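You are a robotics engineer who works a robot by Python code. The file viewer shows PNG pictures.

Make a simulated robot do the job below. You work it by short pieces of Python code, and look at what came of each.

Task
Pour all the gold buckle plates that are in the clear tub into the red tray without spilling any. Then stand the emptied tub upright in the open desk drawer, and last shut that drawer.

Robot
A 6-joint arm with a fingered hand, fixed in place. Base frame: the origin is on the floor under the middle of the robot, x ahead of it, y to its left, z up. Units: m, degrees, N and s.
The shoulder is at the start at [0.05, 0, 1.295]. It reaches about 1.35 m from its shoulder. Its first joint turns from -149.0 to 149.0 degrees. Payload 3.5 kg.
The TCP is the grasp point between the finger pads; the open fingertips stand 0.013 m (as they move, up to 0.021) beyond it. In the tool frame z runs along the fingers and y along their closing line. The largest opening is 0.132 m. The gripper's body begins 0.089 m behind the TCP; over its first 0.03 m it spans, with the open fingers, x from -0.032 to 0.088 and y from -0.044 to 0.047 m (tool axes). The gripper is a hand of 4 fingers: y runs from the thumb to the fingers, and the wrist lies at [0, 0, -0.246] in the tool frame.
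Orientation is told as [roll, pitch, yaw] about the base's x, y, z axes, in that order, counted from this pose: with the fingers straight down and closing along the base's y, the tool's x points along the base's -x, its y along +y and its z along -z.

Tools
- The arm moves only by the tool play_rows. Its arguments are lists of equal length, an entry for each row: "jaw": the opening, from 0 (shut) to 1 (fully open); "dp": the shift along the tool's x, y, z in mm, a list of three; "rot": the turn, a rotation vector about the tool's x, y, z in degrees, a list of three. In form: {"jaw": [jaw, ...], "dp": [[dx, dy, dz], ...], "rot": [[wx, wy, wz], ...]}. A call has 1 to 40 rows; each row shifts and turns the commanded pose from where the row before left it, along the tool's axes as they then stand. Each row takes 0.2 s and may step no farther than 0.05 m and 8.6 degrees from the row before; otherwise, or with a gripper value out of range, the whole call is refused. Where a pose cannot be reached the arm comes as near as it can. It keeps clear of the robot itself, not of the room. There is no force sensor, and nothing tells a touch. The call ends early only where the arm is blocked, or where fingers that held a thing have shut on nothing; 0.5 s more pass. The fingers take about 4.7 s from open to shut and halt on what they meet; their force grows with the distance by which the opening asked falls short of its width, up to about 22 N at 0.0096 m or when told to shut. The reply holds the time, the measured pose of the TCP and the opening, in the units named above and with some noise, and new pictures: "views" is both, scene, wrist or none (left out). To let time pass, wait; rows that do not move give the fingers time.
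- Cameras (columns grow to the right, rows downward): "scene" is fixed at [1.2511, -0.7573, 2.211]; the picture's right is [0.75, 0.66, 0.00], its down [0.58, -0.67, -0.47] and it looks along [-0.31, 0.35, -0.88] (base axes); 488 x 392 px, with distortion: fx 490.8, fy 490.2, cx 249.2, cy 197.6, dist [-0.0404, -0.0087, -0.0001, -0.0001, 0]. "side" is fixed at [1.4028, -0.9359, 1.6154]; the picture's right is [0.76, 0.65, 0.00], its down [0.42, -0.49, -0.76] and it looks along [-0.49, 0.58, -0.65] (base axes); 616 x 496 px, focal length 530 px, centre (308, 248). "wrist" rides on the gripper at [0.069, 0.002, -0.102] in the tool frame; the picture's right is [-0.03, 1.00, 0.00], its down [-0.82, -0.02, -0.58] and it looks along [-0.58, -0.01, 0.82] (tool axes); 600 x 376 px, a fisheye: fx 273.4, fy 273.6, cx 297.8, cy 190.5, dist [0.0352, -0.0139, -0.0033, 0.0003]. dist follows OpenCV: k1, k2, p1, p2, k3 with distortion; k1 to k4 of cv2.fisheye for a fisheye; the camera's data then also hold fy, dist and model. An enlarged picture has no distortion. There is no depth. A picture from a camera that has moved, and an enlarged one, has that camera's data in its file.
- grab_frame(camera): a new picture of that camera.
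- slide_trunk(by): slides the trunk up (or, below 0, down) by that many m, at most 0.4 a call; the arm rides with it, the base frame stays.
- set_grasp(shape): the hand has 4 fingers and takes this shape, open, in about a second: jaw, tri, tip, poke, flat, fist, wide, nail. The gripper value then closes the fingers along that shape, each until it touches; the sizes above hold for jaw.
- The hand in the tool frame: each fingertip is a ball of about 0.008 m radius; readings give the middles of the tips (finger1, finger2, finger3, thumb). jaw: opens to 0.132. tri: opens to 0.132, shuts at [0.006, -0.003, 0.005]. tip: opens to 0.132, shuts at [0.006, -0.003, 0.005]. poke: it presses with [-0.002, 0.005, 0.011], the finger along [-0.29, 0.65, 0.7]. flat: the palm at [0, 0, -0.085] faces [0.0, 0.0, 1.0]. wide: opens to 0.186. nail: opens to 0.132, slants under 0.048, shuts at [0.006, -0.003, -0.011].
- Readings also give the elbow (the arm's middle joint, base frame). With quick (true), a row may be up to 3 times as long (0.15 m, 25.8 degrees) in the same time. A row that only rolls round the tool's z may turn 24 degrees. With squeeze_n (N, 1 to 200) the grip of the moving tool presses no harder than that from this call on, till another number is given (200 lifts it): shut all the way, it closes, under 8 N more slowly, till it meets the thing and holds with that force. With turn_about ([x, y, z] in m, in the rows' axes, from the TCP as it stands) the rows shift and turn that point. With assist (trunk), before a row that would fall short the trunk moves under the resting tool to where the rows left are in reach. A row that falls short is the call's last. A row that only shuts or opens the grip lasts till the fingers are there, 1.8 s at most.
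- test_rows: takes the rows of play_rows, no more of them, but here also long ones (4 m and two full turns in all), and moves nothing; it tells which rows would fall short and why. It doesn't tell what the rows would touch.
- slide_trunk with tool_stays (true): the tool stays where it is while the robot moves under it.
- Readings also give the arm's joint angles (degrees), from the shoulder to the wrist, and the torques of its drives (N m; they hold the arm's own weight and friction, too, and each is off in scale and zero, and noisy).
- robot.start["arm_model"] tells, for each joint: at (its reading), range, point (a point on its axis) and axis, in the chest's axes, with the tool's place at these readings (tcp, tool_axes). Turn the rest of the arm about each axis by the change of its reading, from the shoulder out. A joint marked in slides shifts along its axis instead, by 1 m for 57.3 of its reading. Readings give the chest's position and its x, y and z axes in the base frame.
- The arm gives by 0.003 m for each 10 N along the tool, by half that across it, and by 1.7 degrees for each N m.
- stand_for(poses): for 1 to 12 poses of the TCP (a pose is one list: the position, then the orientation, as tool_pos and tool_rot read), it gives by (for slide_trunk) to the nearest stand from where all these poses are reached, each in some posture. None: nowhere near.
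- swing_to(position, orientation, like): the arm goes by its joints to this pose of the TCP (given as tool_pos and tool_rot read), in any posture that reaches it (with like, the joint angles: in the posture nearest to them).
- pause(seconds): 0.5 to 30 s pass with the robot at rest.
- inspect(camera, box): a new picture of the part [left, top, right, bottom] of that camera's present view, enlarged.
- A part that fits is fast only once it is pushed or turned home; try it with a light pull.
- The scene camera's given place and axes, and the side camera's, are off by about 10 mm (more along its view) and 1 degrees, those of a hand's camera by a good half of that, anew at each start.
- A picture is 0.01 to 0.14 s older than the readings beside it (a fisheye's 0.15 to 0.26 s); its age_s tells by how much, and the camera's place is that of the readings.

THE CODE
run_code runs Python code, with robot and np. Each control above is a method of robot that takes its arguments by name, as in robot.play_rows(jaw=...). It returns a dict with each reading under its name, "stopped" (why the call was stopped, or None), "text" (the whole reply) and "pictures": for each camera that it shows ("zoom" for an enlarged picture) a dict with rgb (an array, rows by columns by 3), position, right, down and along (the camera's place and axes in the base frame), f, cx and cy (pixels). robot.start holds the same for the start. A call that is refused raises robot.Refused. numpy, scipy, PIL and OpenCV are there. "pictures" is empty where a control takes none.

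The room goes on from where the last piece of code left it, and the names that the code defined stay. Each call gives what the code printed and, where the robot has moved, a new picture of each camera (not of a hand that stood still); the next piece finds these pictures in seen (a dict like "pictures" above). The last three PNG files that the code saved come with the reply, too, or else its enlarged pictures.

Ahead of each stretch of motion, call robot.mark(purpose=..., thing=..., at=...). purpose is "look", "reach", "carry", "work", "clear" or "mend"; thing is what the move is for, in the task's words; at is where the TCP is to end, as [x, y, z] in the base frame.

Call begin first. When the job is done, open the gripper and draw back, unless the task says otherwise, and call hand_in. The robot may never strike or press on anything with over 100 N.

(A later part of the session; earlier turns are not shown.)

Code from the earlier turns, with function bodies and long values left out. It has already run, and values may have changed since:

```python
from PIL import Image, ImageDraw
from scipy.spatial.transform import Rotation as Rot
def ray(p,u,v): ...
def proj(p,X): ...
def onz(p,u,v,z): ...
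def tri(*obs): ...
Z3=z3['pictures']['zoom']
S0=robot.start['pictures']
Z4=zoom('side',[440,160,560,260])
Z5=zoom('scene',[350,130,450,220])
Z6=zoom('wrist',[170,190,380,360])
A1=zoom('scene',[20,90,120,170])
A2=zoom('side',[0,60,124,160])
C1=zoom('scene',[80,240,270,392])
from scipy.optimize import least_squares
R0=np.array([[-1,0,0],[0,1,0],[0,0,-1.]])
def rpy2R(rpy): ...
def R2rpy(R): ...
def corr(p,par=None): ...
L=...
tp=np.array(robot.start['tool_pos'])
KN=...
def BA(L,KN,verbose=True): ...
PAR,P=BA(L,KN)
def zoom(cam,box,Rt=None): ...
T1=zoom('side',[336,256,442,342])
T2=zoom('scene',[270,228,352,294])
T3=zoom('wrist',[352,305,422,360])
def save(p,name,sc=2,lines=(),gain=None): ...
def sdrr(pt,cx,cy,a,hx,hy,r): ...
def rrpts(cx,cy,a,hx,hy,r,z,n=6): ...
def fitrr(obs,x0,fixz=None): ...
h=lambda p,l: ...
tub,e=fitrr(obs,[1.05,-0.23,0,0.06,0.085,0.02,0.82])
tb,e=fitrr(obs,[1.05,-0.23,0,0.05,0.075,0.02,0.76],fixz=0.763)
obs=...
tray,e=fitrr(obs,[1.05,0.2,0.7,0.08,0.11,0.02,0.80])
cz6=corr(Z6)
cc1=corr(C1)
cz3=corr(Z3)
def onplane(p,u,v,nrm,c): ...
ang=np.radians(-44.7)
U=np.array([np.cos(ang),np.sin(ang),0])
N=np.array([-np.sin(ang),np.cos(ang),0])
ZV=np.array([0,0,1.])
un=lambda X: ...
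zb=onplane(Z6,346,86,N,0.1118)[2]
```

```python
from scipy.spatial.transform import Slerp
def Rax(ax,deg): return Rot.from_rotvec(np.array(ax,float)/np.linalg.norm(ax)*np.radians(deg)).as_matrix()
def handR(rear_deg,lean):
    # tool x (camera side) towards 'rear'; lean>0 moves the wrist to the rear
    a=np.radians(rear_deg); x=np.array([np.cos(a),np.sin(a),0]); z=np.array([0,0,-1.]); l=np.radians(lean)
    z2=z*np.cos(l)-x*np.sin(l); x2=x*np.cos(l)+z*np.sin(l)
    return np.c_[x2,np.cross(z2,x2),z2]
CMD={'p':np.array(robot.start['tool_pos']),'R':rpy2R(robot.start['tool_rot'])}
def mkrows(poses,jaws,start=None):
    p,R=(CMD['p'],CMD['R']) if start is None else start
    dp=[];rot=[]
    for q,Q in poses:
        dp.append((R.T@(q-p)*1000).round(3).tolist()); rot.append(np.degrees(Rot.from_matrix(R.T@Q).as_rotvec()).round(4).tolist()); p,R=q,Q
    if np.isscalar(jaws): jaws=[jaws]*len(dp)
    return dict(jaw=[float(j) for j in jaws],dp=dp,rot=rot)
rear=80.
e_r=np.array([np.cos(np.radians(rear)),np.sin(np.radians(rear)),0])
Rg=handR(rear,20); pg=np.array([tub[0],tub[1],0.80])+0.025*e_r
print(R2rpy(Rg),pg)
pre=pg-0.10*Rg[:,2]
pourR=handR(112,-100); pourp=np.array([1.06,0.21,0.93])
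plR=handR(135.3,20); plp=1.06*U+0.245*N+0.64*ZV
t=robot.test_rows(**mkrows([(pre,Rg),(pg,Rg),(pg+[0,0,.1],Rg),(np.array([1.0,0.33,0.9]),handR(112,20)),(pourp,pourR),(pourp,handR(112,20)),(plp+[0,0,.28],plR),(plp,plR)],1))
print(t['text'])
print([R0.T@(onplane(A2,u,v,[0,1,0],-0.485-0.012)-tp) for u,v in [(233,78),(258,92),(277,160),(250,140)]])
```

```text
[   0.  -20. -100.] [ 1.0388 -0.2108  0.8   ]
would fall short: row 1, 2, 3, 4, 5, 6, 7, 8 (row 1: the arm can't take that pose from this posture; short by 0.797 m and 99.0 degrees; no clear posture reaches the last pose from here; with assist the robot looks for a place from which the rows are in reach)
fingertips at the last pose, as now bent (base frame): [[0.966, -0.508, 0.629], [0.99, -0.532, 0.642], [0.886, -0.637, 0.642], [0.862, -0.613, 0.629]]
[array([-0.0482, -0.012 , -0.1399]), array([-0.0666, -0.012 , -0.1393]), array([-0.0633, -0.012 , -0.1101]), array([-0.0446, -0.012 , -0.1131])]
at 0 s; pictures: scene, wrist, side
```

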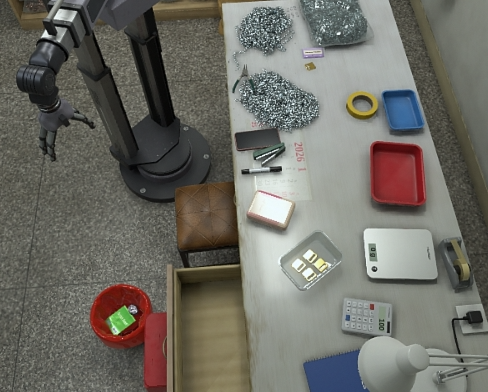

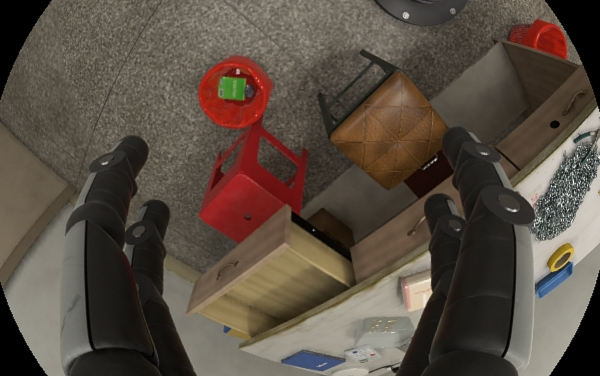

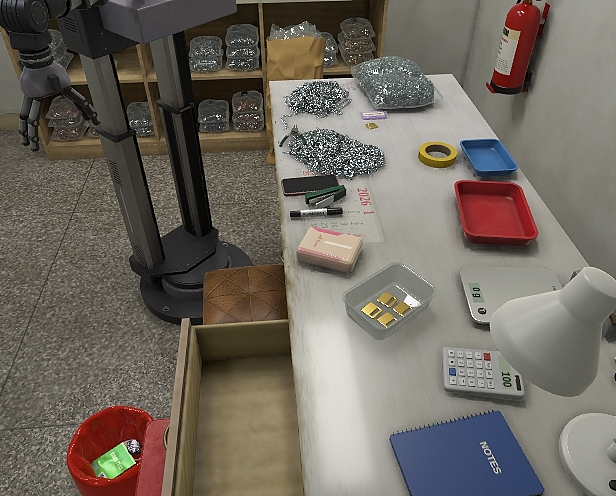

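```python
p0=CMD['p']
for nm,ps in [('down2',[(p0+[0,0,-.02],R0)]),('down5',[(p0+[0,0,-.05],R0)]),('down15',[(p0+[0,0,-.15],R0)]),('fwd',[(p0+[0.3,0,0],R0)]),('fwd2',[(p0+[0.7,0.28,0],R0)]),('yaw',[(p0,handR(80,0))]),('fwd3',[(p0+[0.4,0.0,0],R0),(p0+[0.7,0.28,0],handR(80,0)),(pre,Rg)])]:
    print(nm,robot.test_rows(**mkrows(ps,1))['text'].split('\n')[0])
print(robot.stand_for(poses=[list(pre)+list(R2rpy(Rg)),list(pg)+list(R2rpy(Rg))])['text'])
```

```text
down2 would fall short: row 1 (row 1: the arm can't take that pose from this posture; short by 0.02 m and 0.0 degrees; no clear posture reaches the last pose from here; with assist the robot looks for a place from which the rows are in reach)
down5 would fall short: row 1 (row 1: the arm can't take that pose from this posture; short by 0.049 m and 0.0 degrees; the last pose is in reach with the trunk moved by -0.05 m; with assist the robot looks for a place from which the rows are in reach)
down15 would fall short: row 1 (row 1: the arm can't take that pose from this posture; short by 0.149 m and 0.0 degrees; the last pose is in reach with the trunk moved by -0.15 m; with assist the robot looks for a place from which the rows are in reach)
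fwd every row is in reach
fwd2 would fall short: row 1 (row 1: the arm can't take that pose from this posture; short by 0.106 m and 0.0 degrees; another posture of the arm reaches the last pose; with assist the robot looks for a place from which the rows are in reach)
yaw every row is in reach
fwd3 would fall short: row 2, 3 (row 2: the arm can't take that pose from this posture; short by 0.161 m and 39.0 degrees; no clear posture reaches the last pose from here; with assist the robot looks for a place from which the rows are in reach)
by: None
at 0 s; pictures: scene, wrist, side
```

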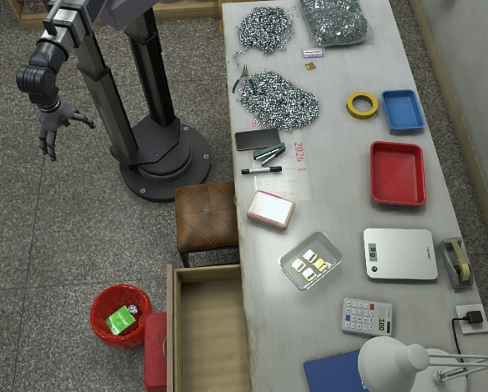

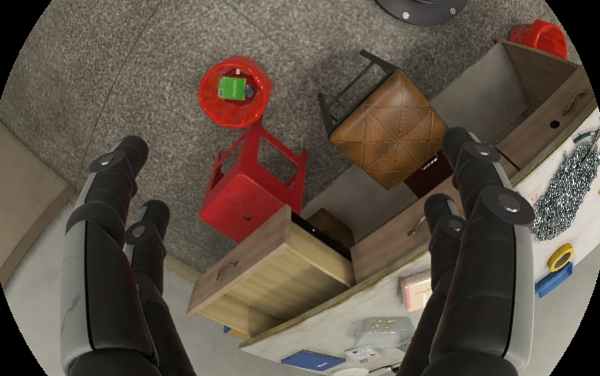

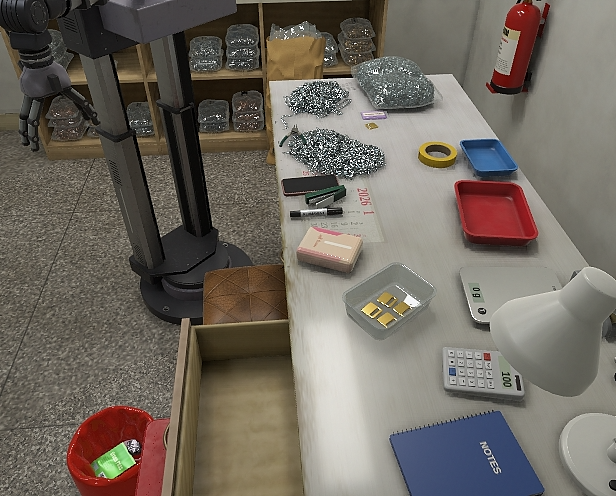

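```python
def lin(pa,Ra,pb,Rb,n,ease=False):
    sl=Slerp([0,1],Rot.from_matrix([Ra,Rb])); ts=np.arange(1,n+1)/n
    if ease: ts=ts*ts*(3-2*ts)
    return [(pa+(pb-pa)*t,sl(min(t,1)).as_matrix()) for t in ts]
for nm,ps in [('down2',lin(p0,R0,p0+[0,0,-.02],R0,4)),('down15',lin(p0,R0,p0+[0,0,-.15],R0,10)),('fwd2',lin(p0,R0,p0+[0.7,0.28,0],R0,25)),('fwd3',lin(p0,R0,p0+[0.7,0.28,0],handR(80,0),25)),('pre',lin(p0,R0,pre,Rg,25)),('far',lin(p0,R0,p0+[0.9,0.485,0],handR(80,0),40)),('lean',lin(p0,R0,p0+[0.7,0.28,0.0148],handR(80,20),25))]:
    t=robot.test_rows(**mkrows(ps,1)); print(nm,t['text'].split('\n')[0])
print(t.keys())
for zz in (0.80,0.81,0.812,0.82):
    print(robot.stand_for(poses=[list(pg[:2])+[zz]+list(R2rpy(Rg))])['text'])
print([m for m in dir(robot) if not m.startswith('_')])
```

```text
down2 would fall short: row 1, 2, 3, 4 (row 1: the arm can't take that pose from this posture; short by 0.005 m and 0.0 degrees; no clear posture reaches the last pose from here; with assist the robot looks for a place from which the rows are in reach)
down15 would fall short: row 1, 2, 3, 4, 5, 6, 7, 8, 9, 10 (row 1: the arm can't take that pose from this posture; short by 0.015 m and 0.0 degrees; the last pose is in reach with the trunk moved by -0.15 m; with assist the robot looks for a place from which the rows are in reach)
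fwd2 would fall short: row 16 (row 16: the arm can't take that pose from this posture; short by 0.021 m and 0.0 degrees; another posture of the arm reaches the last pose; with assist the robot looks for a place from which the rows are in reach)
fwd3 would fall short: row 16 (row 16: the arm can't take that pose from this posture; short by 0.021 m and 3.0 degrees; another posture of the arm reaches the last pose; with assist the robot looks for a place from which the rows are in reach)
pre would fall short: row 1, 2, 3, 4, 5, 6, 7, 8, 9, 10, 11, 12, 13, 14, 15, 16, 17, 18, 19, 20, 21, 22, 23, 24, 25 (row 1: the arm can't take that pose from this posture; short by 0.022 m and 3.0 degrees; no clear posture reaches the last pose from here; with assist the robot looks for a place from which the rows are in reach)
far would fall short: row 16, 33, 39, 40 (row 16: the arm can't take that pose from this posture; short by 0.009 m and 1.0 degrees; no clear posture reaches the last pose from here; with assist the robot looks for a place from which the rows are in reach)
lean would fall short: row 12 (row 12: the arm can't take that pose from this posture; short by 0.031 m and 4.0 degrees; another posture of the arm reaches the last pose; with assist the robot looks for a place from which the rows are in reach)
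dict_keys(['stopped', 'text', 'would fall short', 'fingertips at the last pose, as now bent (base frame)', 'pictures'])
by: None
by: None
by: None
by: None
['Refused', 'start']
at 0 s; pictures: scene, wrist, side
```

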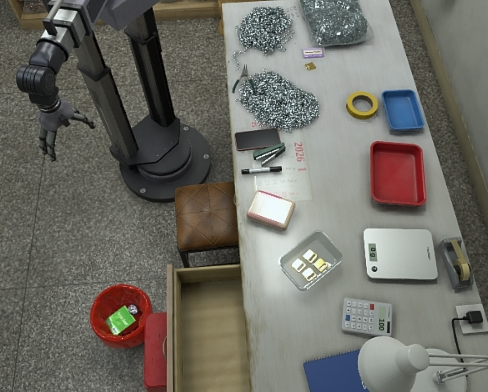

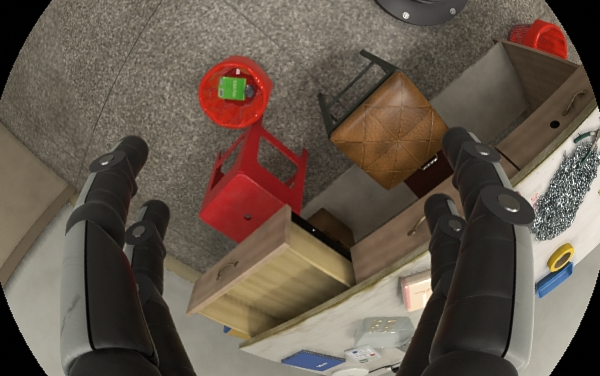

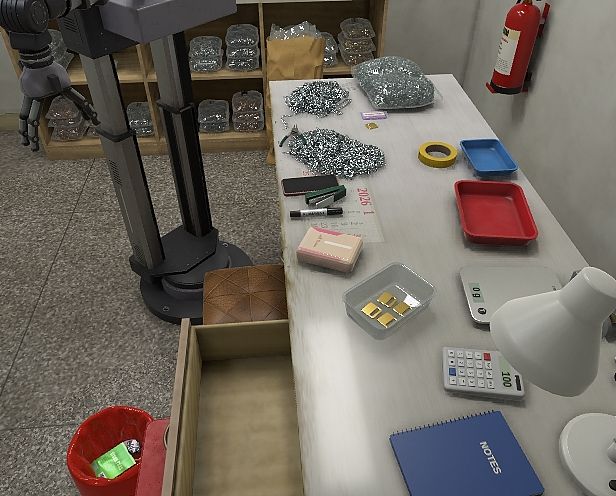

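```python
def tst(nm,ps,j=1):
    t=robot.test_rows(**mkrows(ps,j)); print(nm,t['text'].split('\n')[0][:230]); return t
tst('fwd2 again',lin(p0,R0,p0+[0.7,0.28,0],R0,25))
for n in (16,18,20,22,30,40): tst('fwd2 %d'%n,lin(p0,R0,p0+[0.7,0.28,0],R0,n))
tst('down 0.5mm',lin(p0,R0,p0+[0,0,-.01],R0,20))
tst('up 0.5mm',lin(p0,R0,p0+[0,0,.01],R0,20))
rad=(p0-[0.05,0,0])*[1,1,0]; rad/=np.linalg.norm(rad)
tst('radial',lin(p0,R0,p0+rad*0.56,R0,28))
tst('radial',lin(p0,R0,p0+rad*0.56,R0,14))
for zz in (0.798,0.848,0.813):
    print(robot.stand_for(poses=[list(pg[:2])+[zz]+[0,0,-100]])['text'])
```

```text
fwd2 again would fall short: row 16 (row 16: the arm can't take that pose from this posture; short by 0.021 m and 0.0 degrees; another posture of the arm reaches the last pose; with assist the robot looks for a place from which the rows are 
fwd2 16 would fall short: row 14 (row 14: the arm can't take that pose from this posture; short by 0.012 m and 0.0 degrees; another posture of the arm reaches the last pose; with assist the robot looks for a place from which the rows are 
fwd2 18 would fall short: row 14 (row 14: the arm can't take that pose from this posture; short by 0.011 m and 0.0 degrees; another posture of the arm reaches the last pose; with assist the robot looks for a place from which the rows are 
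fwd2 20 would fall short: row 16, 20 (row 16: the arm can't take that pose from this posture; short by 0.029 m and 0.0 degrees; another posture of the arm reaches the last pose; with assist the robot looks for a place from which the rows 
fwd2 22 would fall short: row 16 (row 16: the arm can't take that pose from this posture; short by 0.024 m and 0.0 degrees; another posture of the arm reaches the last pose; with assist the robot looks for a place from which the rows are 
fwd2 30 would fall short: row 16 (row 16: the arm can't take that pose from this posture; short by 0.009 m and 0.0 degrees; another posture of the arm reaches the last pose; with assist the robot looks for a place from which the rows are 
fwd2 40 every row is in reach
down 0.5mm every row is in reach
up 0.5mm every row is in reach
radial every row is in reach
radial would fall short: row 14 (row 14: joint 2, 3 at its end (1 is at the shoulder); short by 0.011 m and 0.0 degrees; no clear posture reaches the last pose from here; with assist the robot looks for a place from which the rows are in
by: None
by: -0.2
by: None
at 0 s; pictures: scene, wrist, side
```

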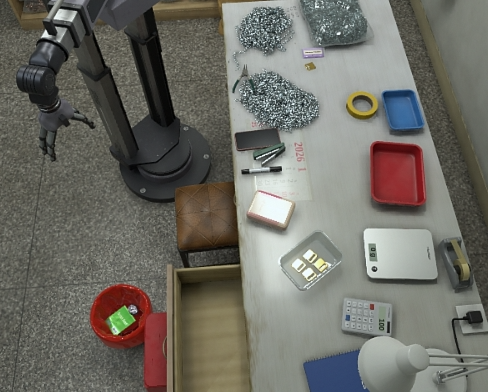

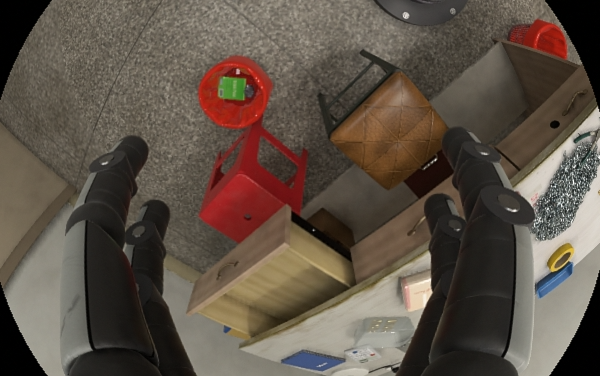

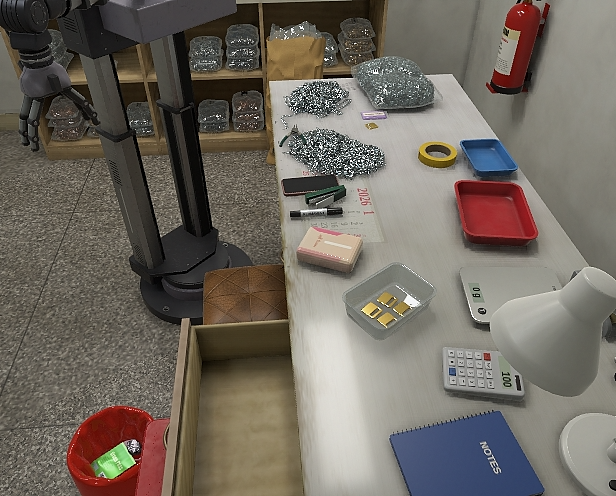

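```python
for d in (-.02,-.04,-.06,-.08,-.12,-.16,.02,.04,.08):
    t=tst('dz %.3f/40'%d,lin(p0,R0,p0+[0,0,d],R0,40)); print(t['fingertips at the last pose, as now bent (base frame)'][0])
w0=p0-0.246*R0[:,2]
def wl(wa,Ra,wb,Rb,n,ease=False): return [(w+0.2463*R[:,2],R) for w,R in lin(wa,Ra,wb,Rb,n,ease)]
w0=p0-0.2463*R0[:,2]
tst('roll about arm',wl(w0,R0,w0,Rax(rad,100)@R0,25))
tst('roll about arm',wl(w0,R0,w0,Rax(rad,-100)@R0,15))
wg=pg-0.2463*Rg[:,2]; wg0=np.r_[wg[:2],w0[2]]
for n in (20,24,26,28,30,34,40):
    tst('approach %d'%n,wl(w0,R0,wg0,Rg,n))
```

```text
dz -0.020/40 every row is in reach
[0.294, -0.411, 1.023]
dz -0.040/40 would fall short: row 3, 6, 16, 19, 22, 26, 34, 37 (row 3: the arm can't take that pose from this posture; short by 0.003 m and 0.0 degrees; no clear posture reaches the last pose from here; with assist the robot looks for a place
[0.294, -0.411, 1.003]
dz -0.060/40 would fall short: row 4, 6, 10, 15, 19, 23, 27, 29, 33, 36, 38 (row 4: the arm can't take that pose from this posture; short by 0.003 m and 0.0 degrees; no clear posture reaches the last pose from here; with assist the robot looks
[0.294, -0.411, 0.983]
dz -0.080/40 would fall short: row 2, 4, 6, 8, 10, 12, 14, 16, 18, 20, 22, 24, 26, 28, 30, 32, 35, 37, 39 (row 2: the arm can't take that pose from this posture; short by 0.004 m and 0.0 degrees; no clear posture reaches the last pose from her
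[0.294, -0.411, 0.963]
dz -0.120/40 would fall short: row 3, 5, 9, 11, 15, 17, 18, 19, 20, 22, 26, 27, 28, 31, 33, 37, 38 (row 3: the arm can't take that pose from this posture; short by 0.003 m and 0.0 degrees; no clear posture reaches the last pose from here; with
[0.294, -0.411, 0.923]
dz -0.160/40 would fall short: row 1, 2, 3, 4, 5, 6, 7, 8, 9, 10, 11, 12, 13, 14, 15, 16, 17, 18, 19, 20, 21, 22, 23, 24, 25, 26, 27, 28, 29, 30, 31, 32, 33, 34, 35, 36, 37, 38, 39, 40 (row 1: the arm can't take that pose from this posture; sh
[0.294, -0.411, 0.883]
dz 0.020/40 would fall short: row 21 (row 21: the arm can't take that pose from this posture; short by 0.003 m and 0.0 degrees; no clear posture reaches the last pose from here; with assist the robot looks for a place from which the rows are 
[0.294, -0.411, 1.063]
dz 0.040/40 would fall short: row 3, 9, 12, 17, 21, 27, 30, 34, 40 (row 3: the arm can't take that pose from this posture; short by 0.003 m and 0.0 degrees; no clear posture reaches the last pose from here; with assist the robot looks for a p
[0.294, -0.411, 1.083]
dz 0.080/40 would fall short: row 2, 4, 6, 8, 10, 12, 14, 16, 18, 20, 23, 25, 27, 29, 31, 33, 35, 37, 39 (row 2: the arm can't take that pose from this posture; short by 0.004 m and 0.0 degrees; no clear posture reaches the last pose from her
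[0.294, -0.411, 1.123]
roll about arm every row is in reach
roll about arm every row is in reach
approach 20 would fall short: row 16, 20 (row 16: the arm can't take that pose from this posture; short by 0.026 m and 3.0 degrees; another posture of the arm reaches the last pose; with assist the robot looks for a place from which the rows 
approach 24 would fall short: row 16, 20 (row 16: the arm can't take that pose from this posture; short by 0.011 m and 1.0 degrees; another posture of the arm reaches the last pose; with assist the robot looks for a place from which the rows 
approach 26 would fall short: row 16 (row 16: the arm can't take that pose from this posture; short by 0.01 m and 1.0 degrees; another posture of the arm reaches the last pose; with assist the robot looks for a place from which the rows are i
approach 28 would fall short: row 16 (row 16: the arm can't take that pose from this posture; short by 0.01 m and 1.0 degrees; another posture of the arm reaches the last pose; with assist the robot looks for a place from which the rows are i
approach 30 would fall short: row 16, 28 (row 16: the arm can't take that pose from this posture; short by 0.009 m and 1.0 degrees; another posture of the arm reaches the last pose; with assist the robot looks for a place from which the rows 
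approach 34 would fall short: row 16, 33 (row 16: the arm can't take that pose from this posture; short by 0.012 m and 1.0 degrees; another posture of the arm reaches the last pose; with assist the robot looks for a place from which the rows 
approach 40 every row is in reach
at 0 s; pictures: scene, wrist, side
```

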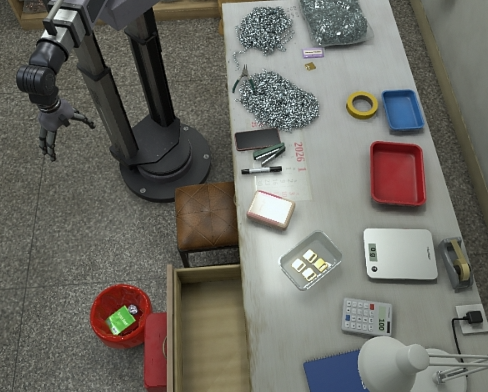

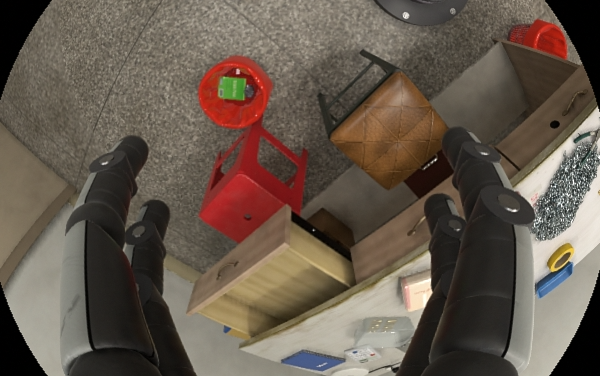

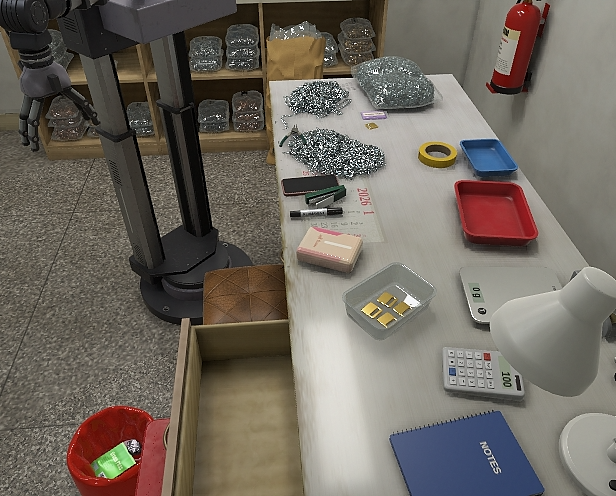

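```python
LW=0.2463
def show(r):
    print(r['text']); 
    global LAST; LAST=r
def play(poses,jaws,**kw):
    r=robot.play_rows(**mkrows(poses,jaws),**kw)
    CMD['p'],CMD['R']=poses[-1]
    show(r); print('err',np.array(r['tool_pos'])-CMD['p'],np.degrees(Rot.from_matrix(rpy2R(r['tool_rot'])@CMD['R'].T).as_rotvec()))
    return r
CMD['p']=np.array([0.3124,-0.4846,1.0478])
w0=CMD['p']-LW*R0[:,2]
pg=np.array([tub[0],tub[1],0.795])+0.022*e_r
wg=pg-LW*Rg[:,2]; wg0=np.r_[wg[:2],w0[2]]
robot.mark(purpose='reach',thing='clear tub',at=pg.round(3).tolist())
show(robot.set_grasp(shape='wide'))
ps=wl(w0,R0,wg0,Rg,28,True)+wl(wg0,Rg,wg0-[0,0,0.17],Rg,8,True)
r=play(ps,0.9)
```

```text
clock: 0.9
tool_pos: [0.3129, -0.485, 1.0481]
tool_rot: [0.0, 0.0, 0.0]
width: 0.1849
shape: wide
fingertips: [[0.018, 0.1015, -0.0118], [-0.0181, 0.1011, -0.0129], [-0.0184, -0.1011, -0.0121], [0.0177, -0.1006, -0.0141]]
joint angles: [61.6, 0.0, 2.0, 2.0, 0.0, -90.0, -151.6]
joint torques: [-0.07, 0.04, 0.04, 0.0, -0.03, 0.01, 0.0]
elbow: [0.2661, -0.3968, 1.2961]
trunk travel left (down, up): [-0.96, 0.01]
chest position: [-0.0003, 0.0006, 1.2935]
chest axes: [[1.0, 0.0, 0.0], [0.0, 1.0, 0.0], [0.0, 0.0, 1.0]]
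clock: 6.9
tool_pos: [1.0401, -0.2126, 1.0635]
tool_rot: [-0.2, -19.8, -99.7]
width: 0.1662
shape: wide
fingertips: [[0.0186, 0.0905, -0.0057], [-0.0186, 0.0904, -0.0062], [-0.0175, -0.0913, -0.0061], [0.0187, -0.0923, -0.0069]]
joint angles: [7.4, 0.0, 15.3, 15.3, -19.8, -91.2, 2.3]
joint torques: [0.47, 0.05, -0.46, -0.4, -0.28, -0.09, -0.04]
elbow: [0.9566, -0.1172, 1.2969]
out of reach, approached as far as the arm can: row 29 (row 29: the arm can't take that pose from this posture; short by 0.008 m and 0.0 degrees)
joints allow a turn about the tool's z of: [170.0, -170.0]
trunk travel left (down, up): [-0.96, 0.01]
chest position: [-0.0001, 0.0005, 1.2938]
chest axes: [[1.0, 0.0, -0.0002], [0.0, 1.0, 0.0001], [0.0002, -0.0001, 1.0]]
err [0.0019 0.0011 0.1708] [0.2292 0.1511 0.2319]
at 7 s; pictures: scene, wrist, side
```

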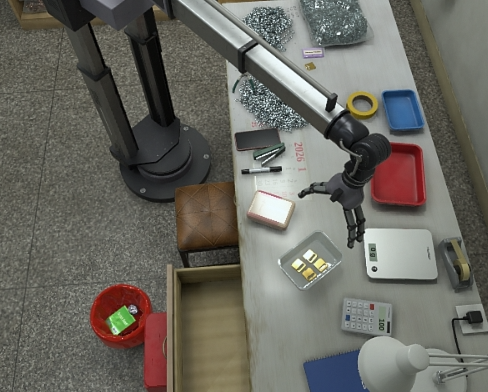

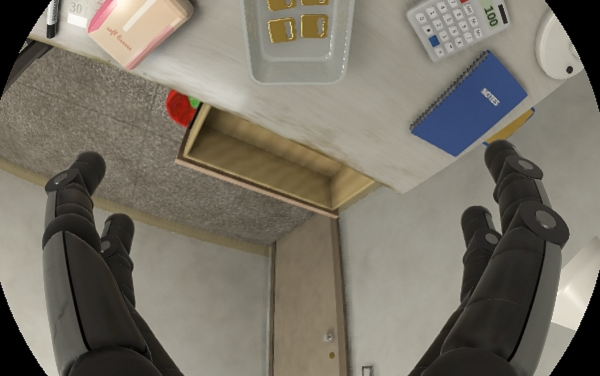

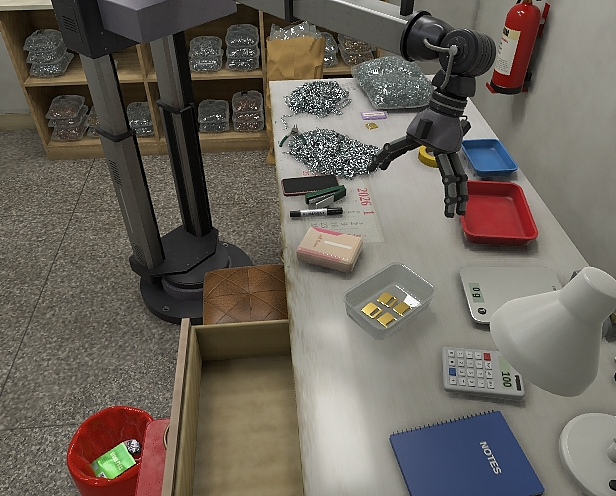

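```python
CMD['p']=wg0+LW*Rg[:,2]; CMD['R']=Rg
Rt=rpy2R(LAST['tool_rot'])
W1=seen['wrist']; W1['cam']='wrist'; W1['Rt']=Rt
F1=zoom('wrist',[230,0,370,100],Rt); F2=zoom('wrist',[390,0,550,160],Rt); F3=zoom('wrist',[160,80,420,240],Rt)
```

```text
at 7 s; pictures: 086_zoom.png, 087_zoom.png, 088_zoom.png
```

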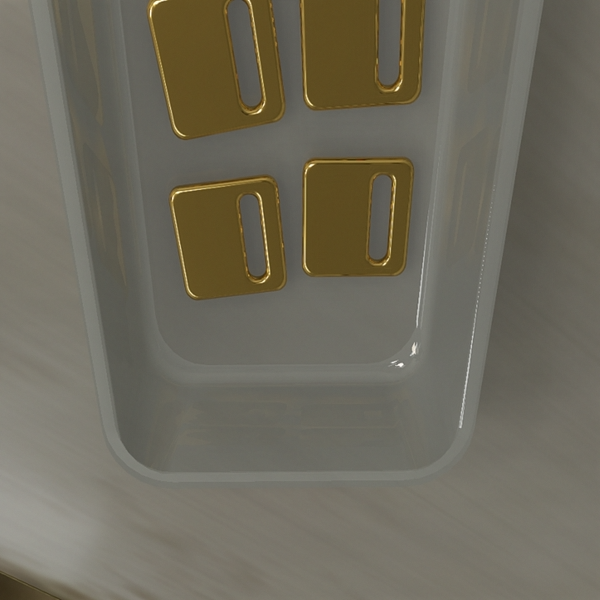

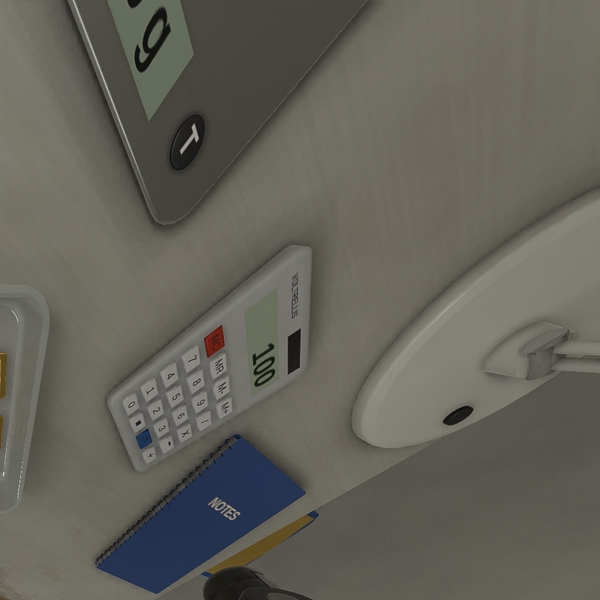

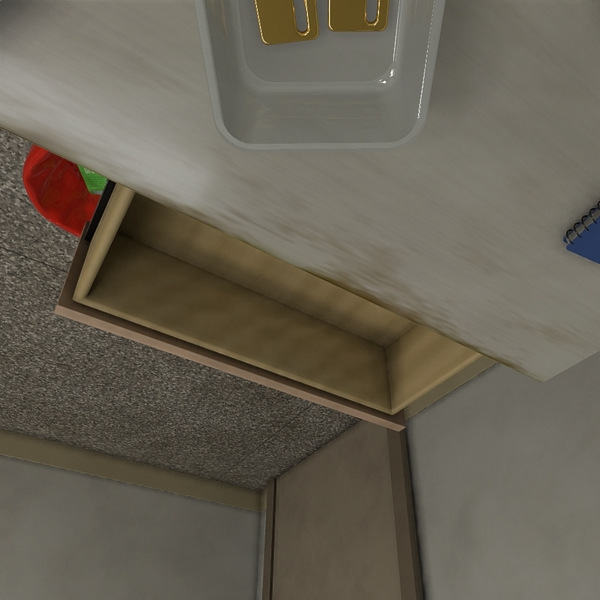

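```python
G1=zoom('side',[355,100,505,222]); G2=zoom('scene',[285,160,395,250])
```

```text
at 7 s; pictures: 089_zoom.png, 090_zoom.png
```

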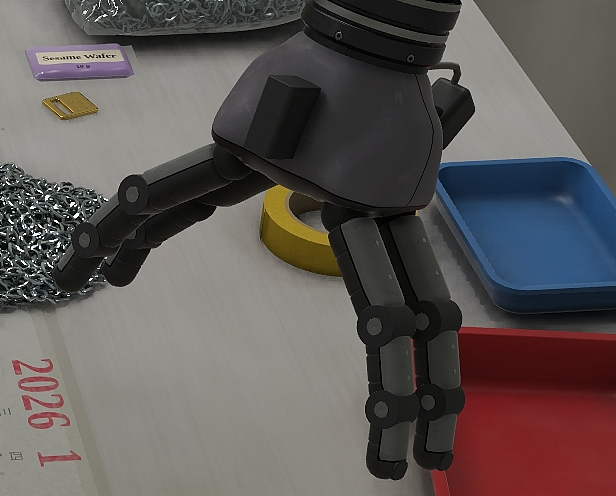

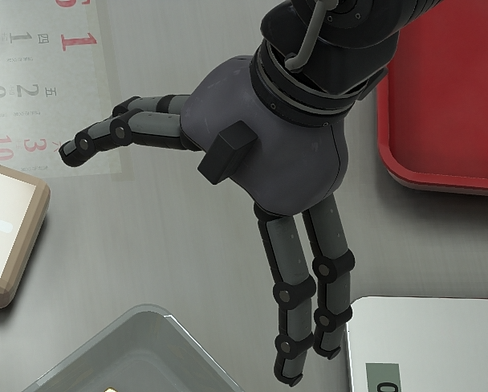

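```python
L['p2'].append((F1,253.5,237));L['p3'].append((F1,380.5,218.5))
L['calcR'].append((F2,215,342));L['calcB'].append((F2,144,439));L['nb1'].append((F2,96,567));L['nb2'].append((F2,239,434));L['nb3'].append((F2,306,493))
L['dr1'].append((F3,54,313));L['dr2'].append((F3,58,303))
L['dr3']=[(F3,401,432),(Z6,75,382)]
L['deskc']=[(F3,542,381),(Z6,216,477)]
tp1=np.array(LAST['tool_pos']); nom=np.array([[.018,.091,-.006],[-.018,.091,-.006],[-.018,-.091,-.006],[.018,-.091,-.006]]); tips1=[tp1+Rt@t for t in nom]
for t in tips1: print(proj(corr(G1),t),proj(corr(G2),t))
KN+=[(tips1[0],(G1,433,452)),(tips1[1],(G1,386,460)),(tips1[2],(G1,70,275)),(tips1[3],(G1,121,270)),(tips1[0],(G2,328,345)),(tips1[1],(G2,289,372)),(tips1[2],(G2,71.5,154))]
PAR,P=BA(L,KN)
for nm,a in [('f2 pip',(374,326)),('f2 dip',(381,409)),('f3 pip',(131,194)),('f3 dip',(85,240))]:
    print(nm,Rt.T@(onplane(G1,*a,Rt[:,0],Rt[:,0]@tp1-0.029)-tp1))
obs=h(T1,[(77,470),(110,407),(300,281),(500,151),(630,84),(700,71),(780,95),(950,217),(1130,348),(1168,415),(1130,480),(900,641),(640,828),(540,859),(440,823),(250,665),(100,535)])+\
h(T2,[(565,22),(505,45),(400,127),(200,283),(632,51),(750,175),(862,295),(879,345),(850,398),(650,563),(445,728),(390,738),(335,705),(230,586),(112,450)])+\
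h(T3,[(300,475),(600,497),(900,519),(200,500),(110,620),(50,725),(110,775),(400,797),(740,818),(830,785),(930,670)])+\
[(F1,*a) for a in [(34,5),(65,200),(102,420),(120,466),(165,486),(290,486),(420,484),(459,463),(476,420),(512,200),(543,5)]]
tub,e=fitrr(obs,tub); print('tub rim',tub,np.degrees(tub[2]),e)
obs=[(Z4,*a) for a in [(81,130),(90,108),(120,100),(240,105),(360,111),(400,122),(420,150),(460,255),(498,355),(488,383),(450,392),(310,383),(180,372),(145,360),(125,335),(102,230)]]+[(Z5,*a) for a in [(113,80),(122,57),(145,49),(230,55),(310,63),(334,77),(343,100),(350,200),(356,295),(347,319),(322,327),(230,319),(150,311),(125,300),(117,280),(114,180)]]
trayobs=obs
tray,e=fitrr(obs,tray); print('tray',tray,np.degrees(tray[2]),e)
```

```text
[[430.7663 455.9765]] [[324.4839 349.1163]]
[[384.9229 464.6139]] [[286.8845 375.234 ]]
[[ 70.8368 279.4594]] [[ 74.0723 159.2351]]
[[119.5018 276.1497]] [[113.1449 137.8887]]
13.319048567322954
[[-0.0022 -0.0012 -0.0033 -0.0024  0.0056 -0.0027]
 [ 0.0004  0.0002  0.0025 -0.0128 -0.0062 -0.0031]
 [-0.0058 -0.0012  0.0065 -0.0048  0.0012 -0.0031]]
p1 [ 1.0257 -0.2116  0.7642] [0.0016 0.0025 0.0038] [0.0004, 0.0004]
p2 [ 1.0193 -0.262   0.7673] [0.0012 0.0014 0.0024] [0.0009, 0.001, 0.0002]
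p3 [ 1.062  -0.2651  0.7666] [0.0011 0.0014 0.0024] [0.0004, 0.0005, 0.0004]
p4 [ 1.0702 -0.2172  0.7666] [0.0015 0.0025 0.0037] [0.0002, 0.0002]
calcR [ 1.2581 -0.2266  0.7805] [0.0012 0.0017 0.0025] [0.0004, 0.0002, 0.0007, 0.0008]
calcB [ 1.2222 -0.2981  0.7761] [0.0011 0.0015 0.0024] [0.0002, 0.0002, 0.0004, 0.0003]
nb1 [ 1.2027 -0.4844  0.7723] [0.001  0.0014 0.0024] [0.0011, 0.0005, 0.002, 0.0007]
nb2 [ 1.3262 -0.3157  0.7711] [0.0014 0.0018 0.0026] [0.0005, 0.0012, 0.0014]
nb3 [ 1.4451 -0.4063  0.7725] [0.0015 0.0019 0.0027] [0.0009, 0.0015, 0.0008]
dr1 [ 0.6834 -0.5198  0.726 ] [0.0012 0.0008 0.0021] [0.0002, 0.0002, 0.001, 0.0005, 0.0007]
dr2 [ 0.695  -0.5084  0.7255] [0.0013 0.0009 0.0021] [0.0006, 0.0003, 0.0014, 0.0001, 0.0015]
stool [ 0.5593 -0.2089  0.4766] [0.0019 0.0019 0.0037] [0.0009, 0.0009, 0.0007]
bolt1 [ 0.0517 -0.2124  0.0541] [0.0048 0.0035 0.0086] [0.0004, 0.0003, 0.0002]
bolt3 [0.1544 0.1457 0.0518] [0.005  0.0059 0.011 ] [0.0003, 0.0003]
tape [0.8025 0.3798 0.7854] [0.0024 0.0036 0.0038] [0.0011, 0.0006, 0.0007]
lone [0.5382 0.4137 0.7654] [0.0041 0.006  0.0059] [0.0001, 0.0001]
wafer [0.5002 0.4818 0.7674] [0.0045 0.0067 0.0063] [0.0007, 0.0007]
s1 [ 0.0223 -0.0531  0.1597] [0.0082 0.0054 0.0111] [0.0002, 0.0002]
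s3 [0.0243 0.0445 0.1629] [0.0084 0.006  0.0114] [0.0004, 0.0004]
bolt4 [-0.0477  0.2015  0.0587] [0.0098 0.0077 0.0135] [0.0005, 0.0005]
dr3 [ 1.0373 -0.8695  0.7247] [0.0019 0.0026 0.0032] [0.0009, 0.0009]
deskc [ 1.215  -0.7141  0.7604] [0.002  0.0028 0.0031] [0.0008, 0.0008]
f2 pip [-0.029   0.0683 -0.0566]
f2 dip [-0.029   0.0856 -0.0277]
f3 pip [-0.029  -0.0665 -0.0567]
f3 dip [-0.029  -0.0821 -0.028 ]
tub rim [ 1.0354 -0.2382 -0.1819  0.0654  0.089   0.0222  0.8143] -10.42337584789284 0.001279773359002024
tray [1.0636 0.2039 0.6072 0.0899 0.1197 0.0288 0.7994] 34.7883352519502 0.0007176883139244193
at 7 s; pictures: none, as the robot has not moved
```

```python
def slide(by):
    r=robot.slide_trunk(by=float(by)); CMD['p']=CMD['p']+[0,0,by]; show(r); return r
robot.mark(purpose='reach',thing='clear tub',at=[1.040,-0.213,0.798])
r=slide(-0.2655)
Rt=rpy2R(LAST['tool_rot'])
H1=zoom('side',[320,215,460,345]); H2=zoom('wrist',[70,110,200,270],Rt); H3=zoom('wrist',[400,100,530,260],Rt)
```

```text
clock: 10.4
tool_pos: [1.0394, -0.2132, 0.7975]
tool_rot: [-0.2, -19.9, -99.7]
width: 0.1662
shape: wide
fingertips: [[0.0186, 0.0905, -0.0057], [-0.0186, 0.0904, -0.0062], [-0.0175, -0.0913, -0.0061], [0.0187, -0.0923, -0.0069]]
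joint angles: [7.4, 0.0, 15.3, 15.3, -19.9, -91.2, 2.2]
joint torques: [0.3, 0.05, -0.08, -0.11, -0.28, -0.03, -0.02]
elbow: [0.9562, -0.119, 1.0273]
trunk travel left (down, up): [-0.694, 0.276]
chest position: [-0.0, 0.0002, 1.0277]
chest axes: [[1.0, 0.0, 0.0], [0.0, 1.0, 0.0], [0.0, 0.0, 1.0]]
at 10 s; pictures: scene, wrist, side, 092_zoom.png, 093_zoom.png, 094_zoom.png
```

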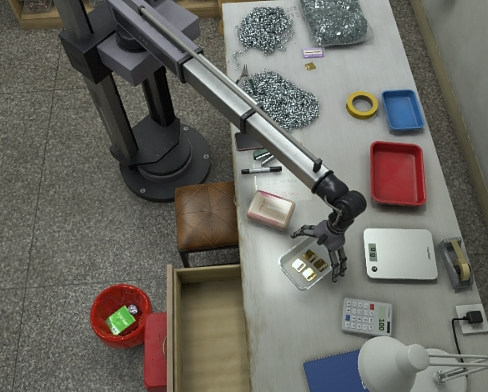

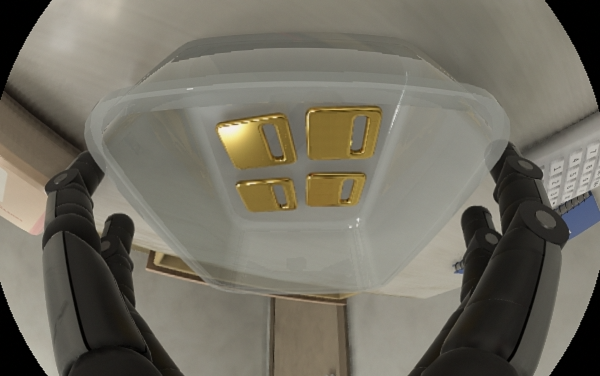

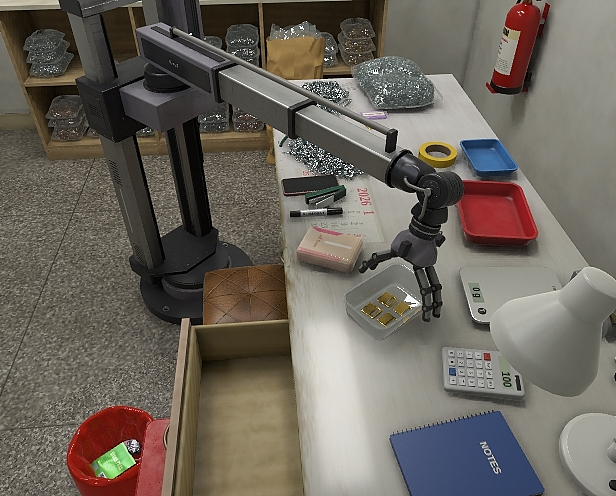

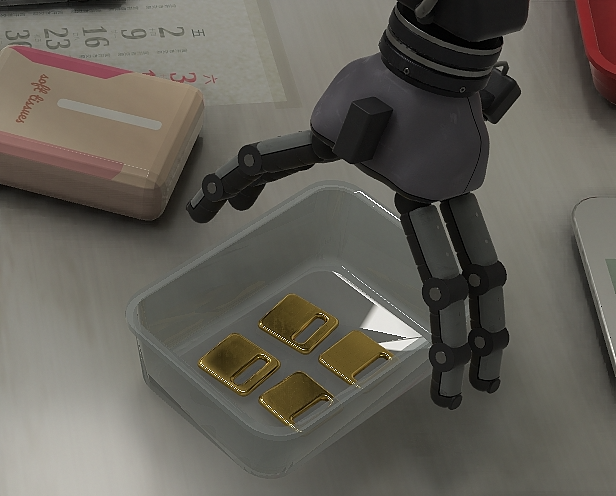

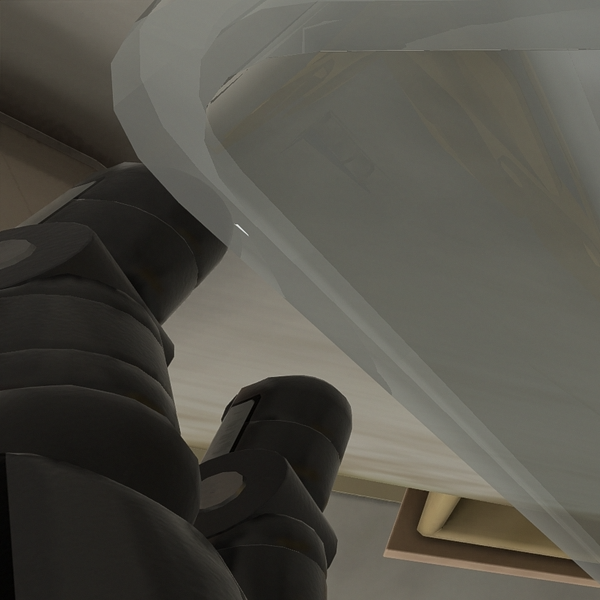

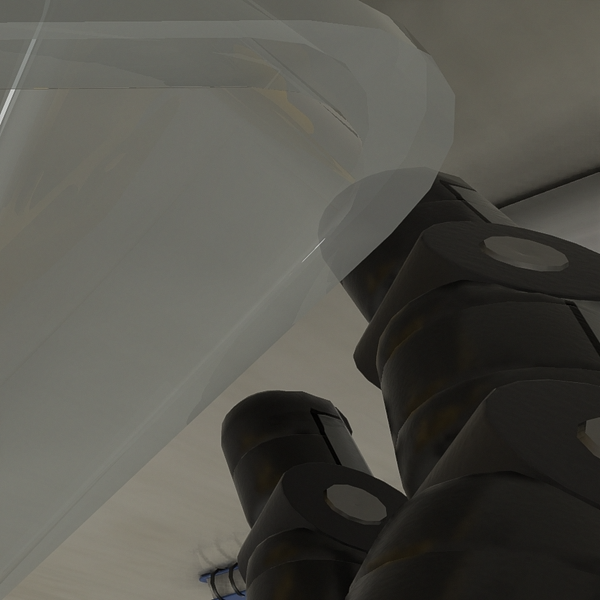

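```python
W2=seen['wrist']; W2['cam']='wrist'; W2['Rt']=Rt
def grip(j,n=1,**kw):
    r=robot.play_rows(jaw=[j]*n,dp=[[0,0,0]]*n,rot=[[0,0,0]]*n,**kw); show(r); return r
r=grip(0.0,1,squeeze_n=14)
Rt=rpy2R(LAST['tool_rot'])
H1=zoom('side',[320,215,460,345]); H2=zoom('wrist',[90,110,220,270],Rt); H3=zoom('wrist',[380,100,510,260],Rt)
```

```text
clock: 12.9
tool_pos: [1.0389, -0.213, 0.7976]
tool_rot: [-0.2, -19.7, -99.9]
width: 0.1207
shape: wide
fingertips: [[0.0183, 0.0707, 0.0054], [-0.0181, 0.0635, 0.006], [-0.0177, -0.0632, 0.0068], [0.0178, -0.067, 0.0063]]
joint angles: [7.4, 0.0, 15.3, 15.3, -19.7, -91.0, 2.2]
joint torques: [0.4, 0.05, 0.96, 0.91, -0.21, 0.2, -0.01]
elbow: [0.9556, -0.1172, 1.0287]
joints allow a turn about the tool's z of: [170.0, -170.0]
trunk travel left (down, up): [-0.694, 0.276]
chest position: [-0.0003, 0.0003, 1.0278]
chest axes: [[1.0, 0.0, 0.0003], [0.0, 1.0, -0.0001], [-0.0003, 0.0001, 1.0]]
at 13 s; pictures: scene, wrist, side, 097_zoom.png, 098_zoom.png, 099_zoom.png
```

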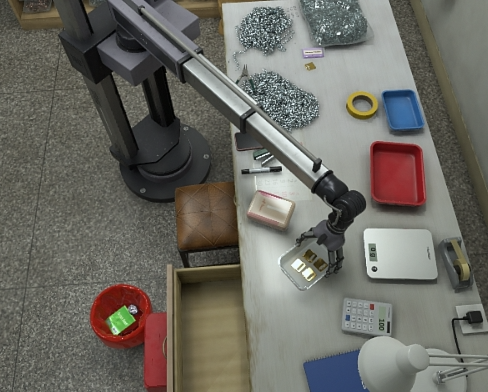

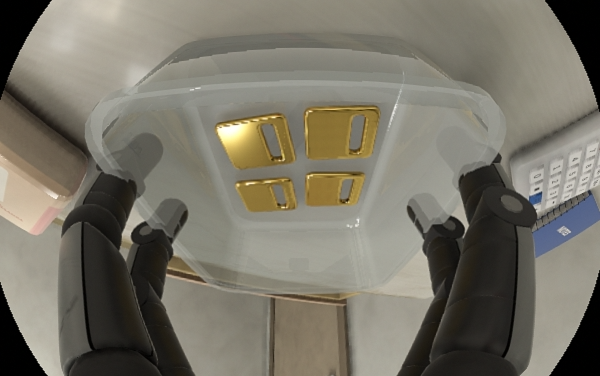

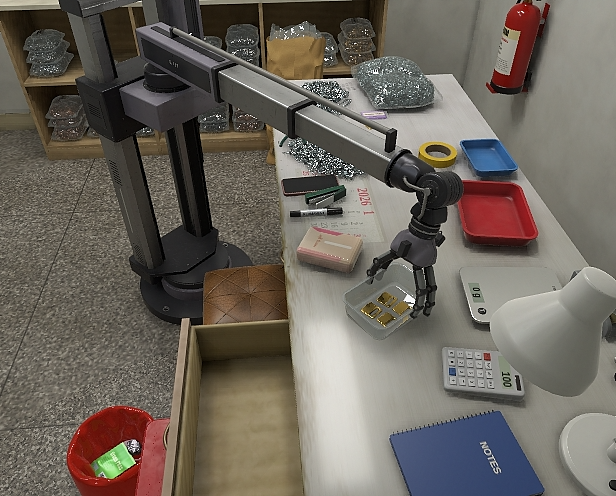

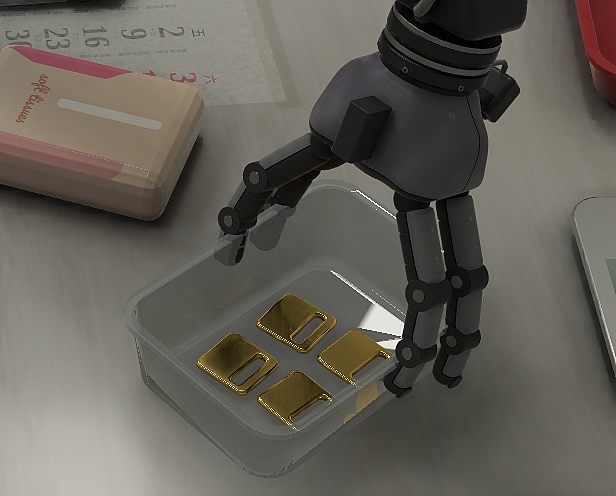

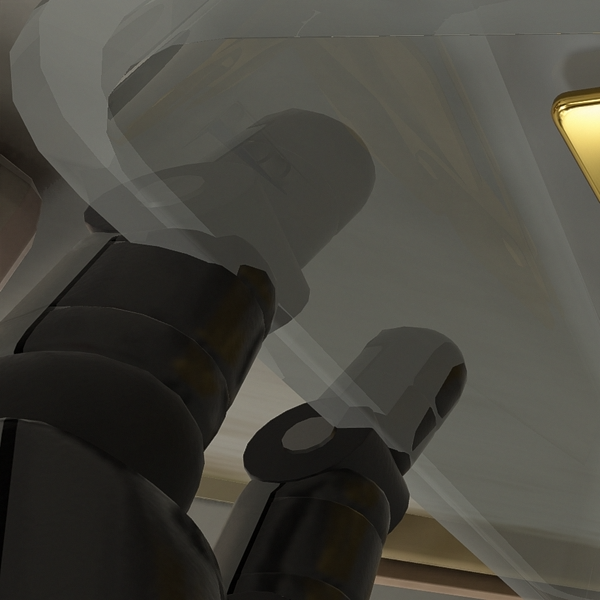

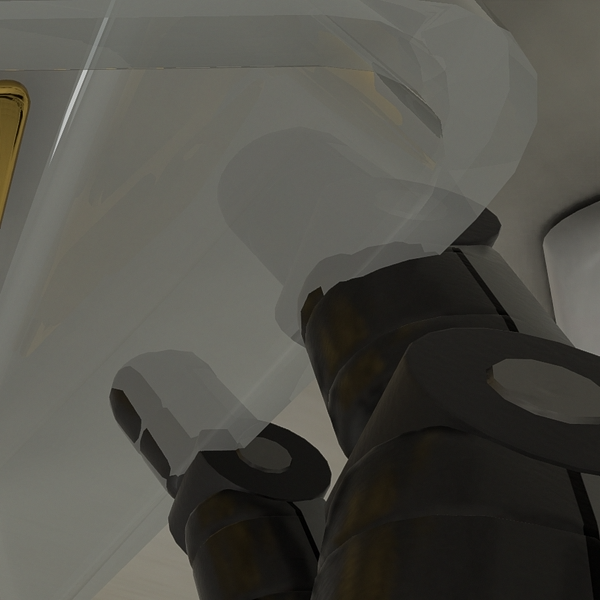

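```python
Wg=seen['wrist']; Wg['cam']='wrist'; Wg['Rt']=Rt
gp=np.array([1.0392,-0.213,0.7976]); gR=Rg.copy()
# tub frame: x to the pouring end, z up, origin rim centre
a=tub[2]-np.pi/2
Rtub=Rax([0,0,1],np.degrees(a)); ctub=np.array([tub[0],tub[1],0.815])
TR=gR.T@Rtub; Tp=gR.T@(ctub-gp)
robot.mark(purpose='carry',thing='clear tub with gold buckle plates',at=[1.03,0.32,0.91])
r=slide(0.12)
```

```text
clock: 14.6
tool_pos: [1.0404, -0.2135, 0.9186]
tool_rot: [-0.4, -19.9, -99.9]
width: 0.1197
shape: wide
fingertips: [[0.0183, 0.0707, 0.0054], [-0.0181, 0.0635, 0.006], [-0.0177, -0.0632, 0.0068], [0.0178, -0.067, 0.0063]]
joint angles: [7.4, 0.0, 15.3, 15.3, -19.8, -91.1, 2.2]
joint torques: [-0.63, 0.04, 0.53, 0.48, -0.39, 0.01, -0.02]
elbow: [0.9565, -0.1183, 1.1502]
trunk travel left (down, up): [-0.814, 0.156]
chest position: [-0.0006, 0.0003, 1.1505]
chest axes: [[1.0, 0.0, 0.0001], [0.0, 1.0, 0.0002], [-0.0001, -0.0002, 1.0]]
at 15 s; pictures: scene, wrist, side
```

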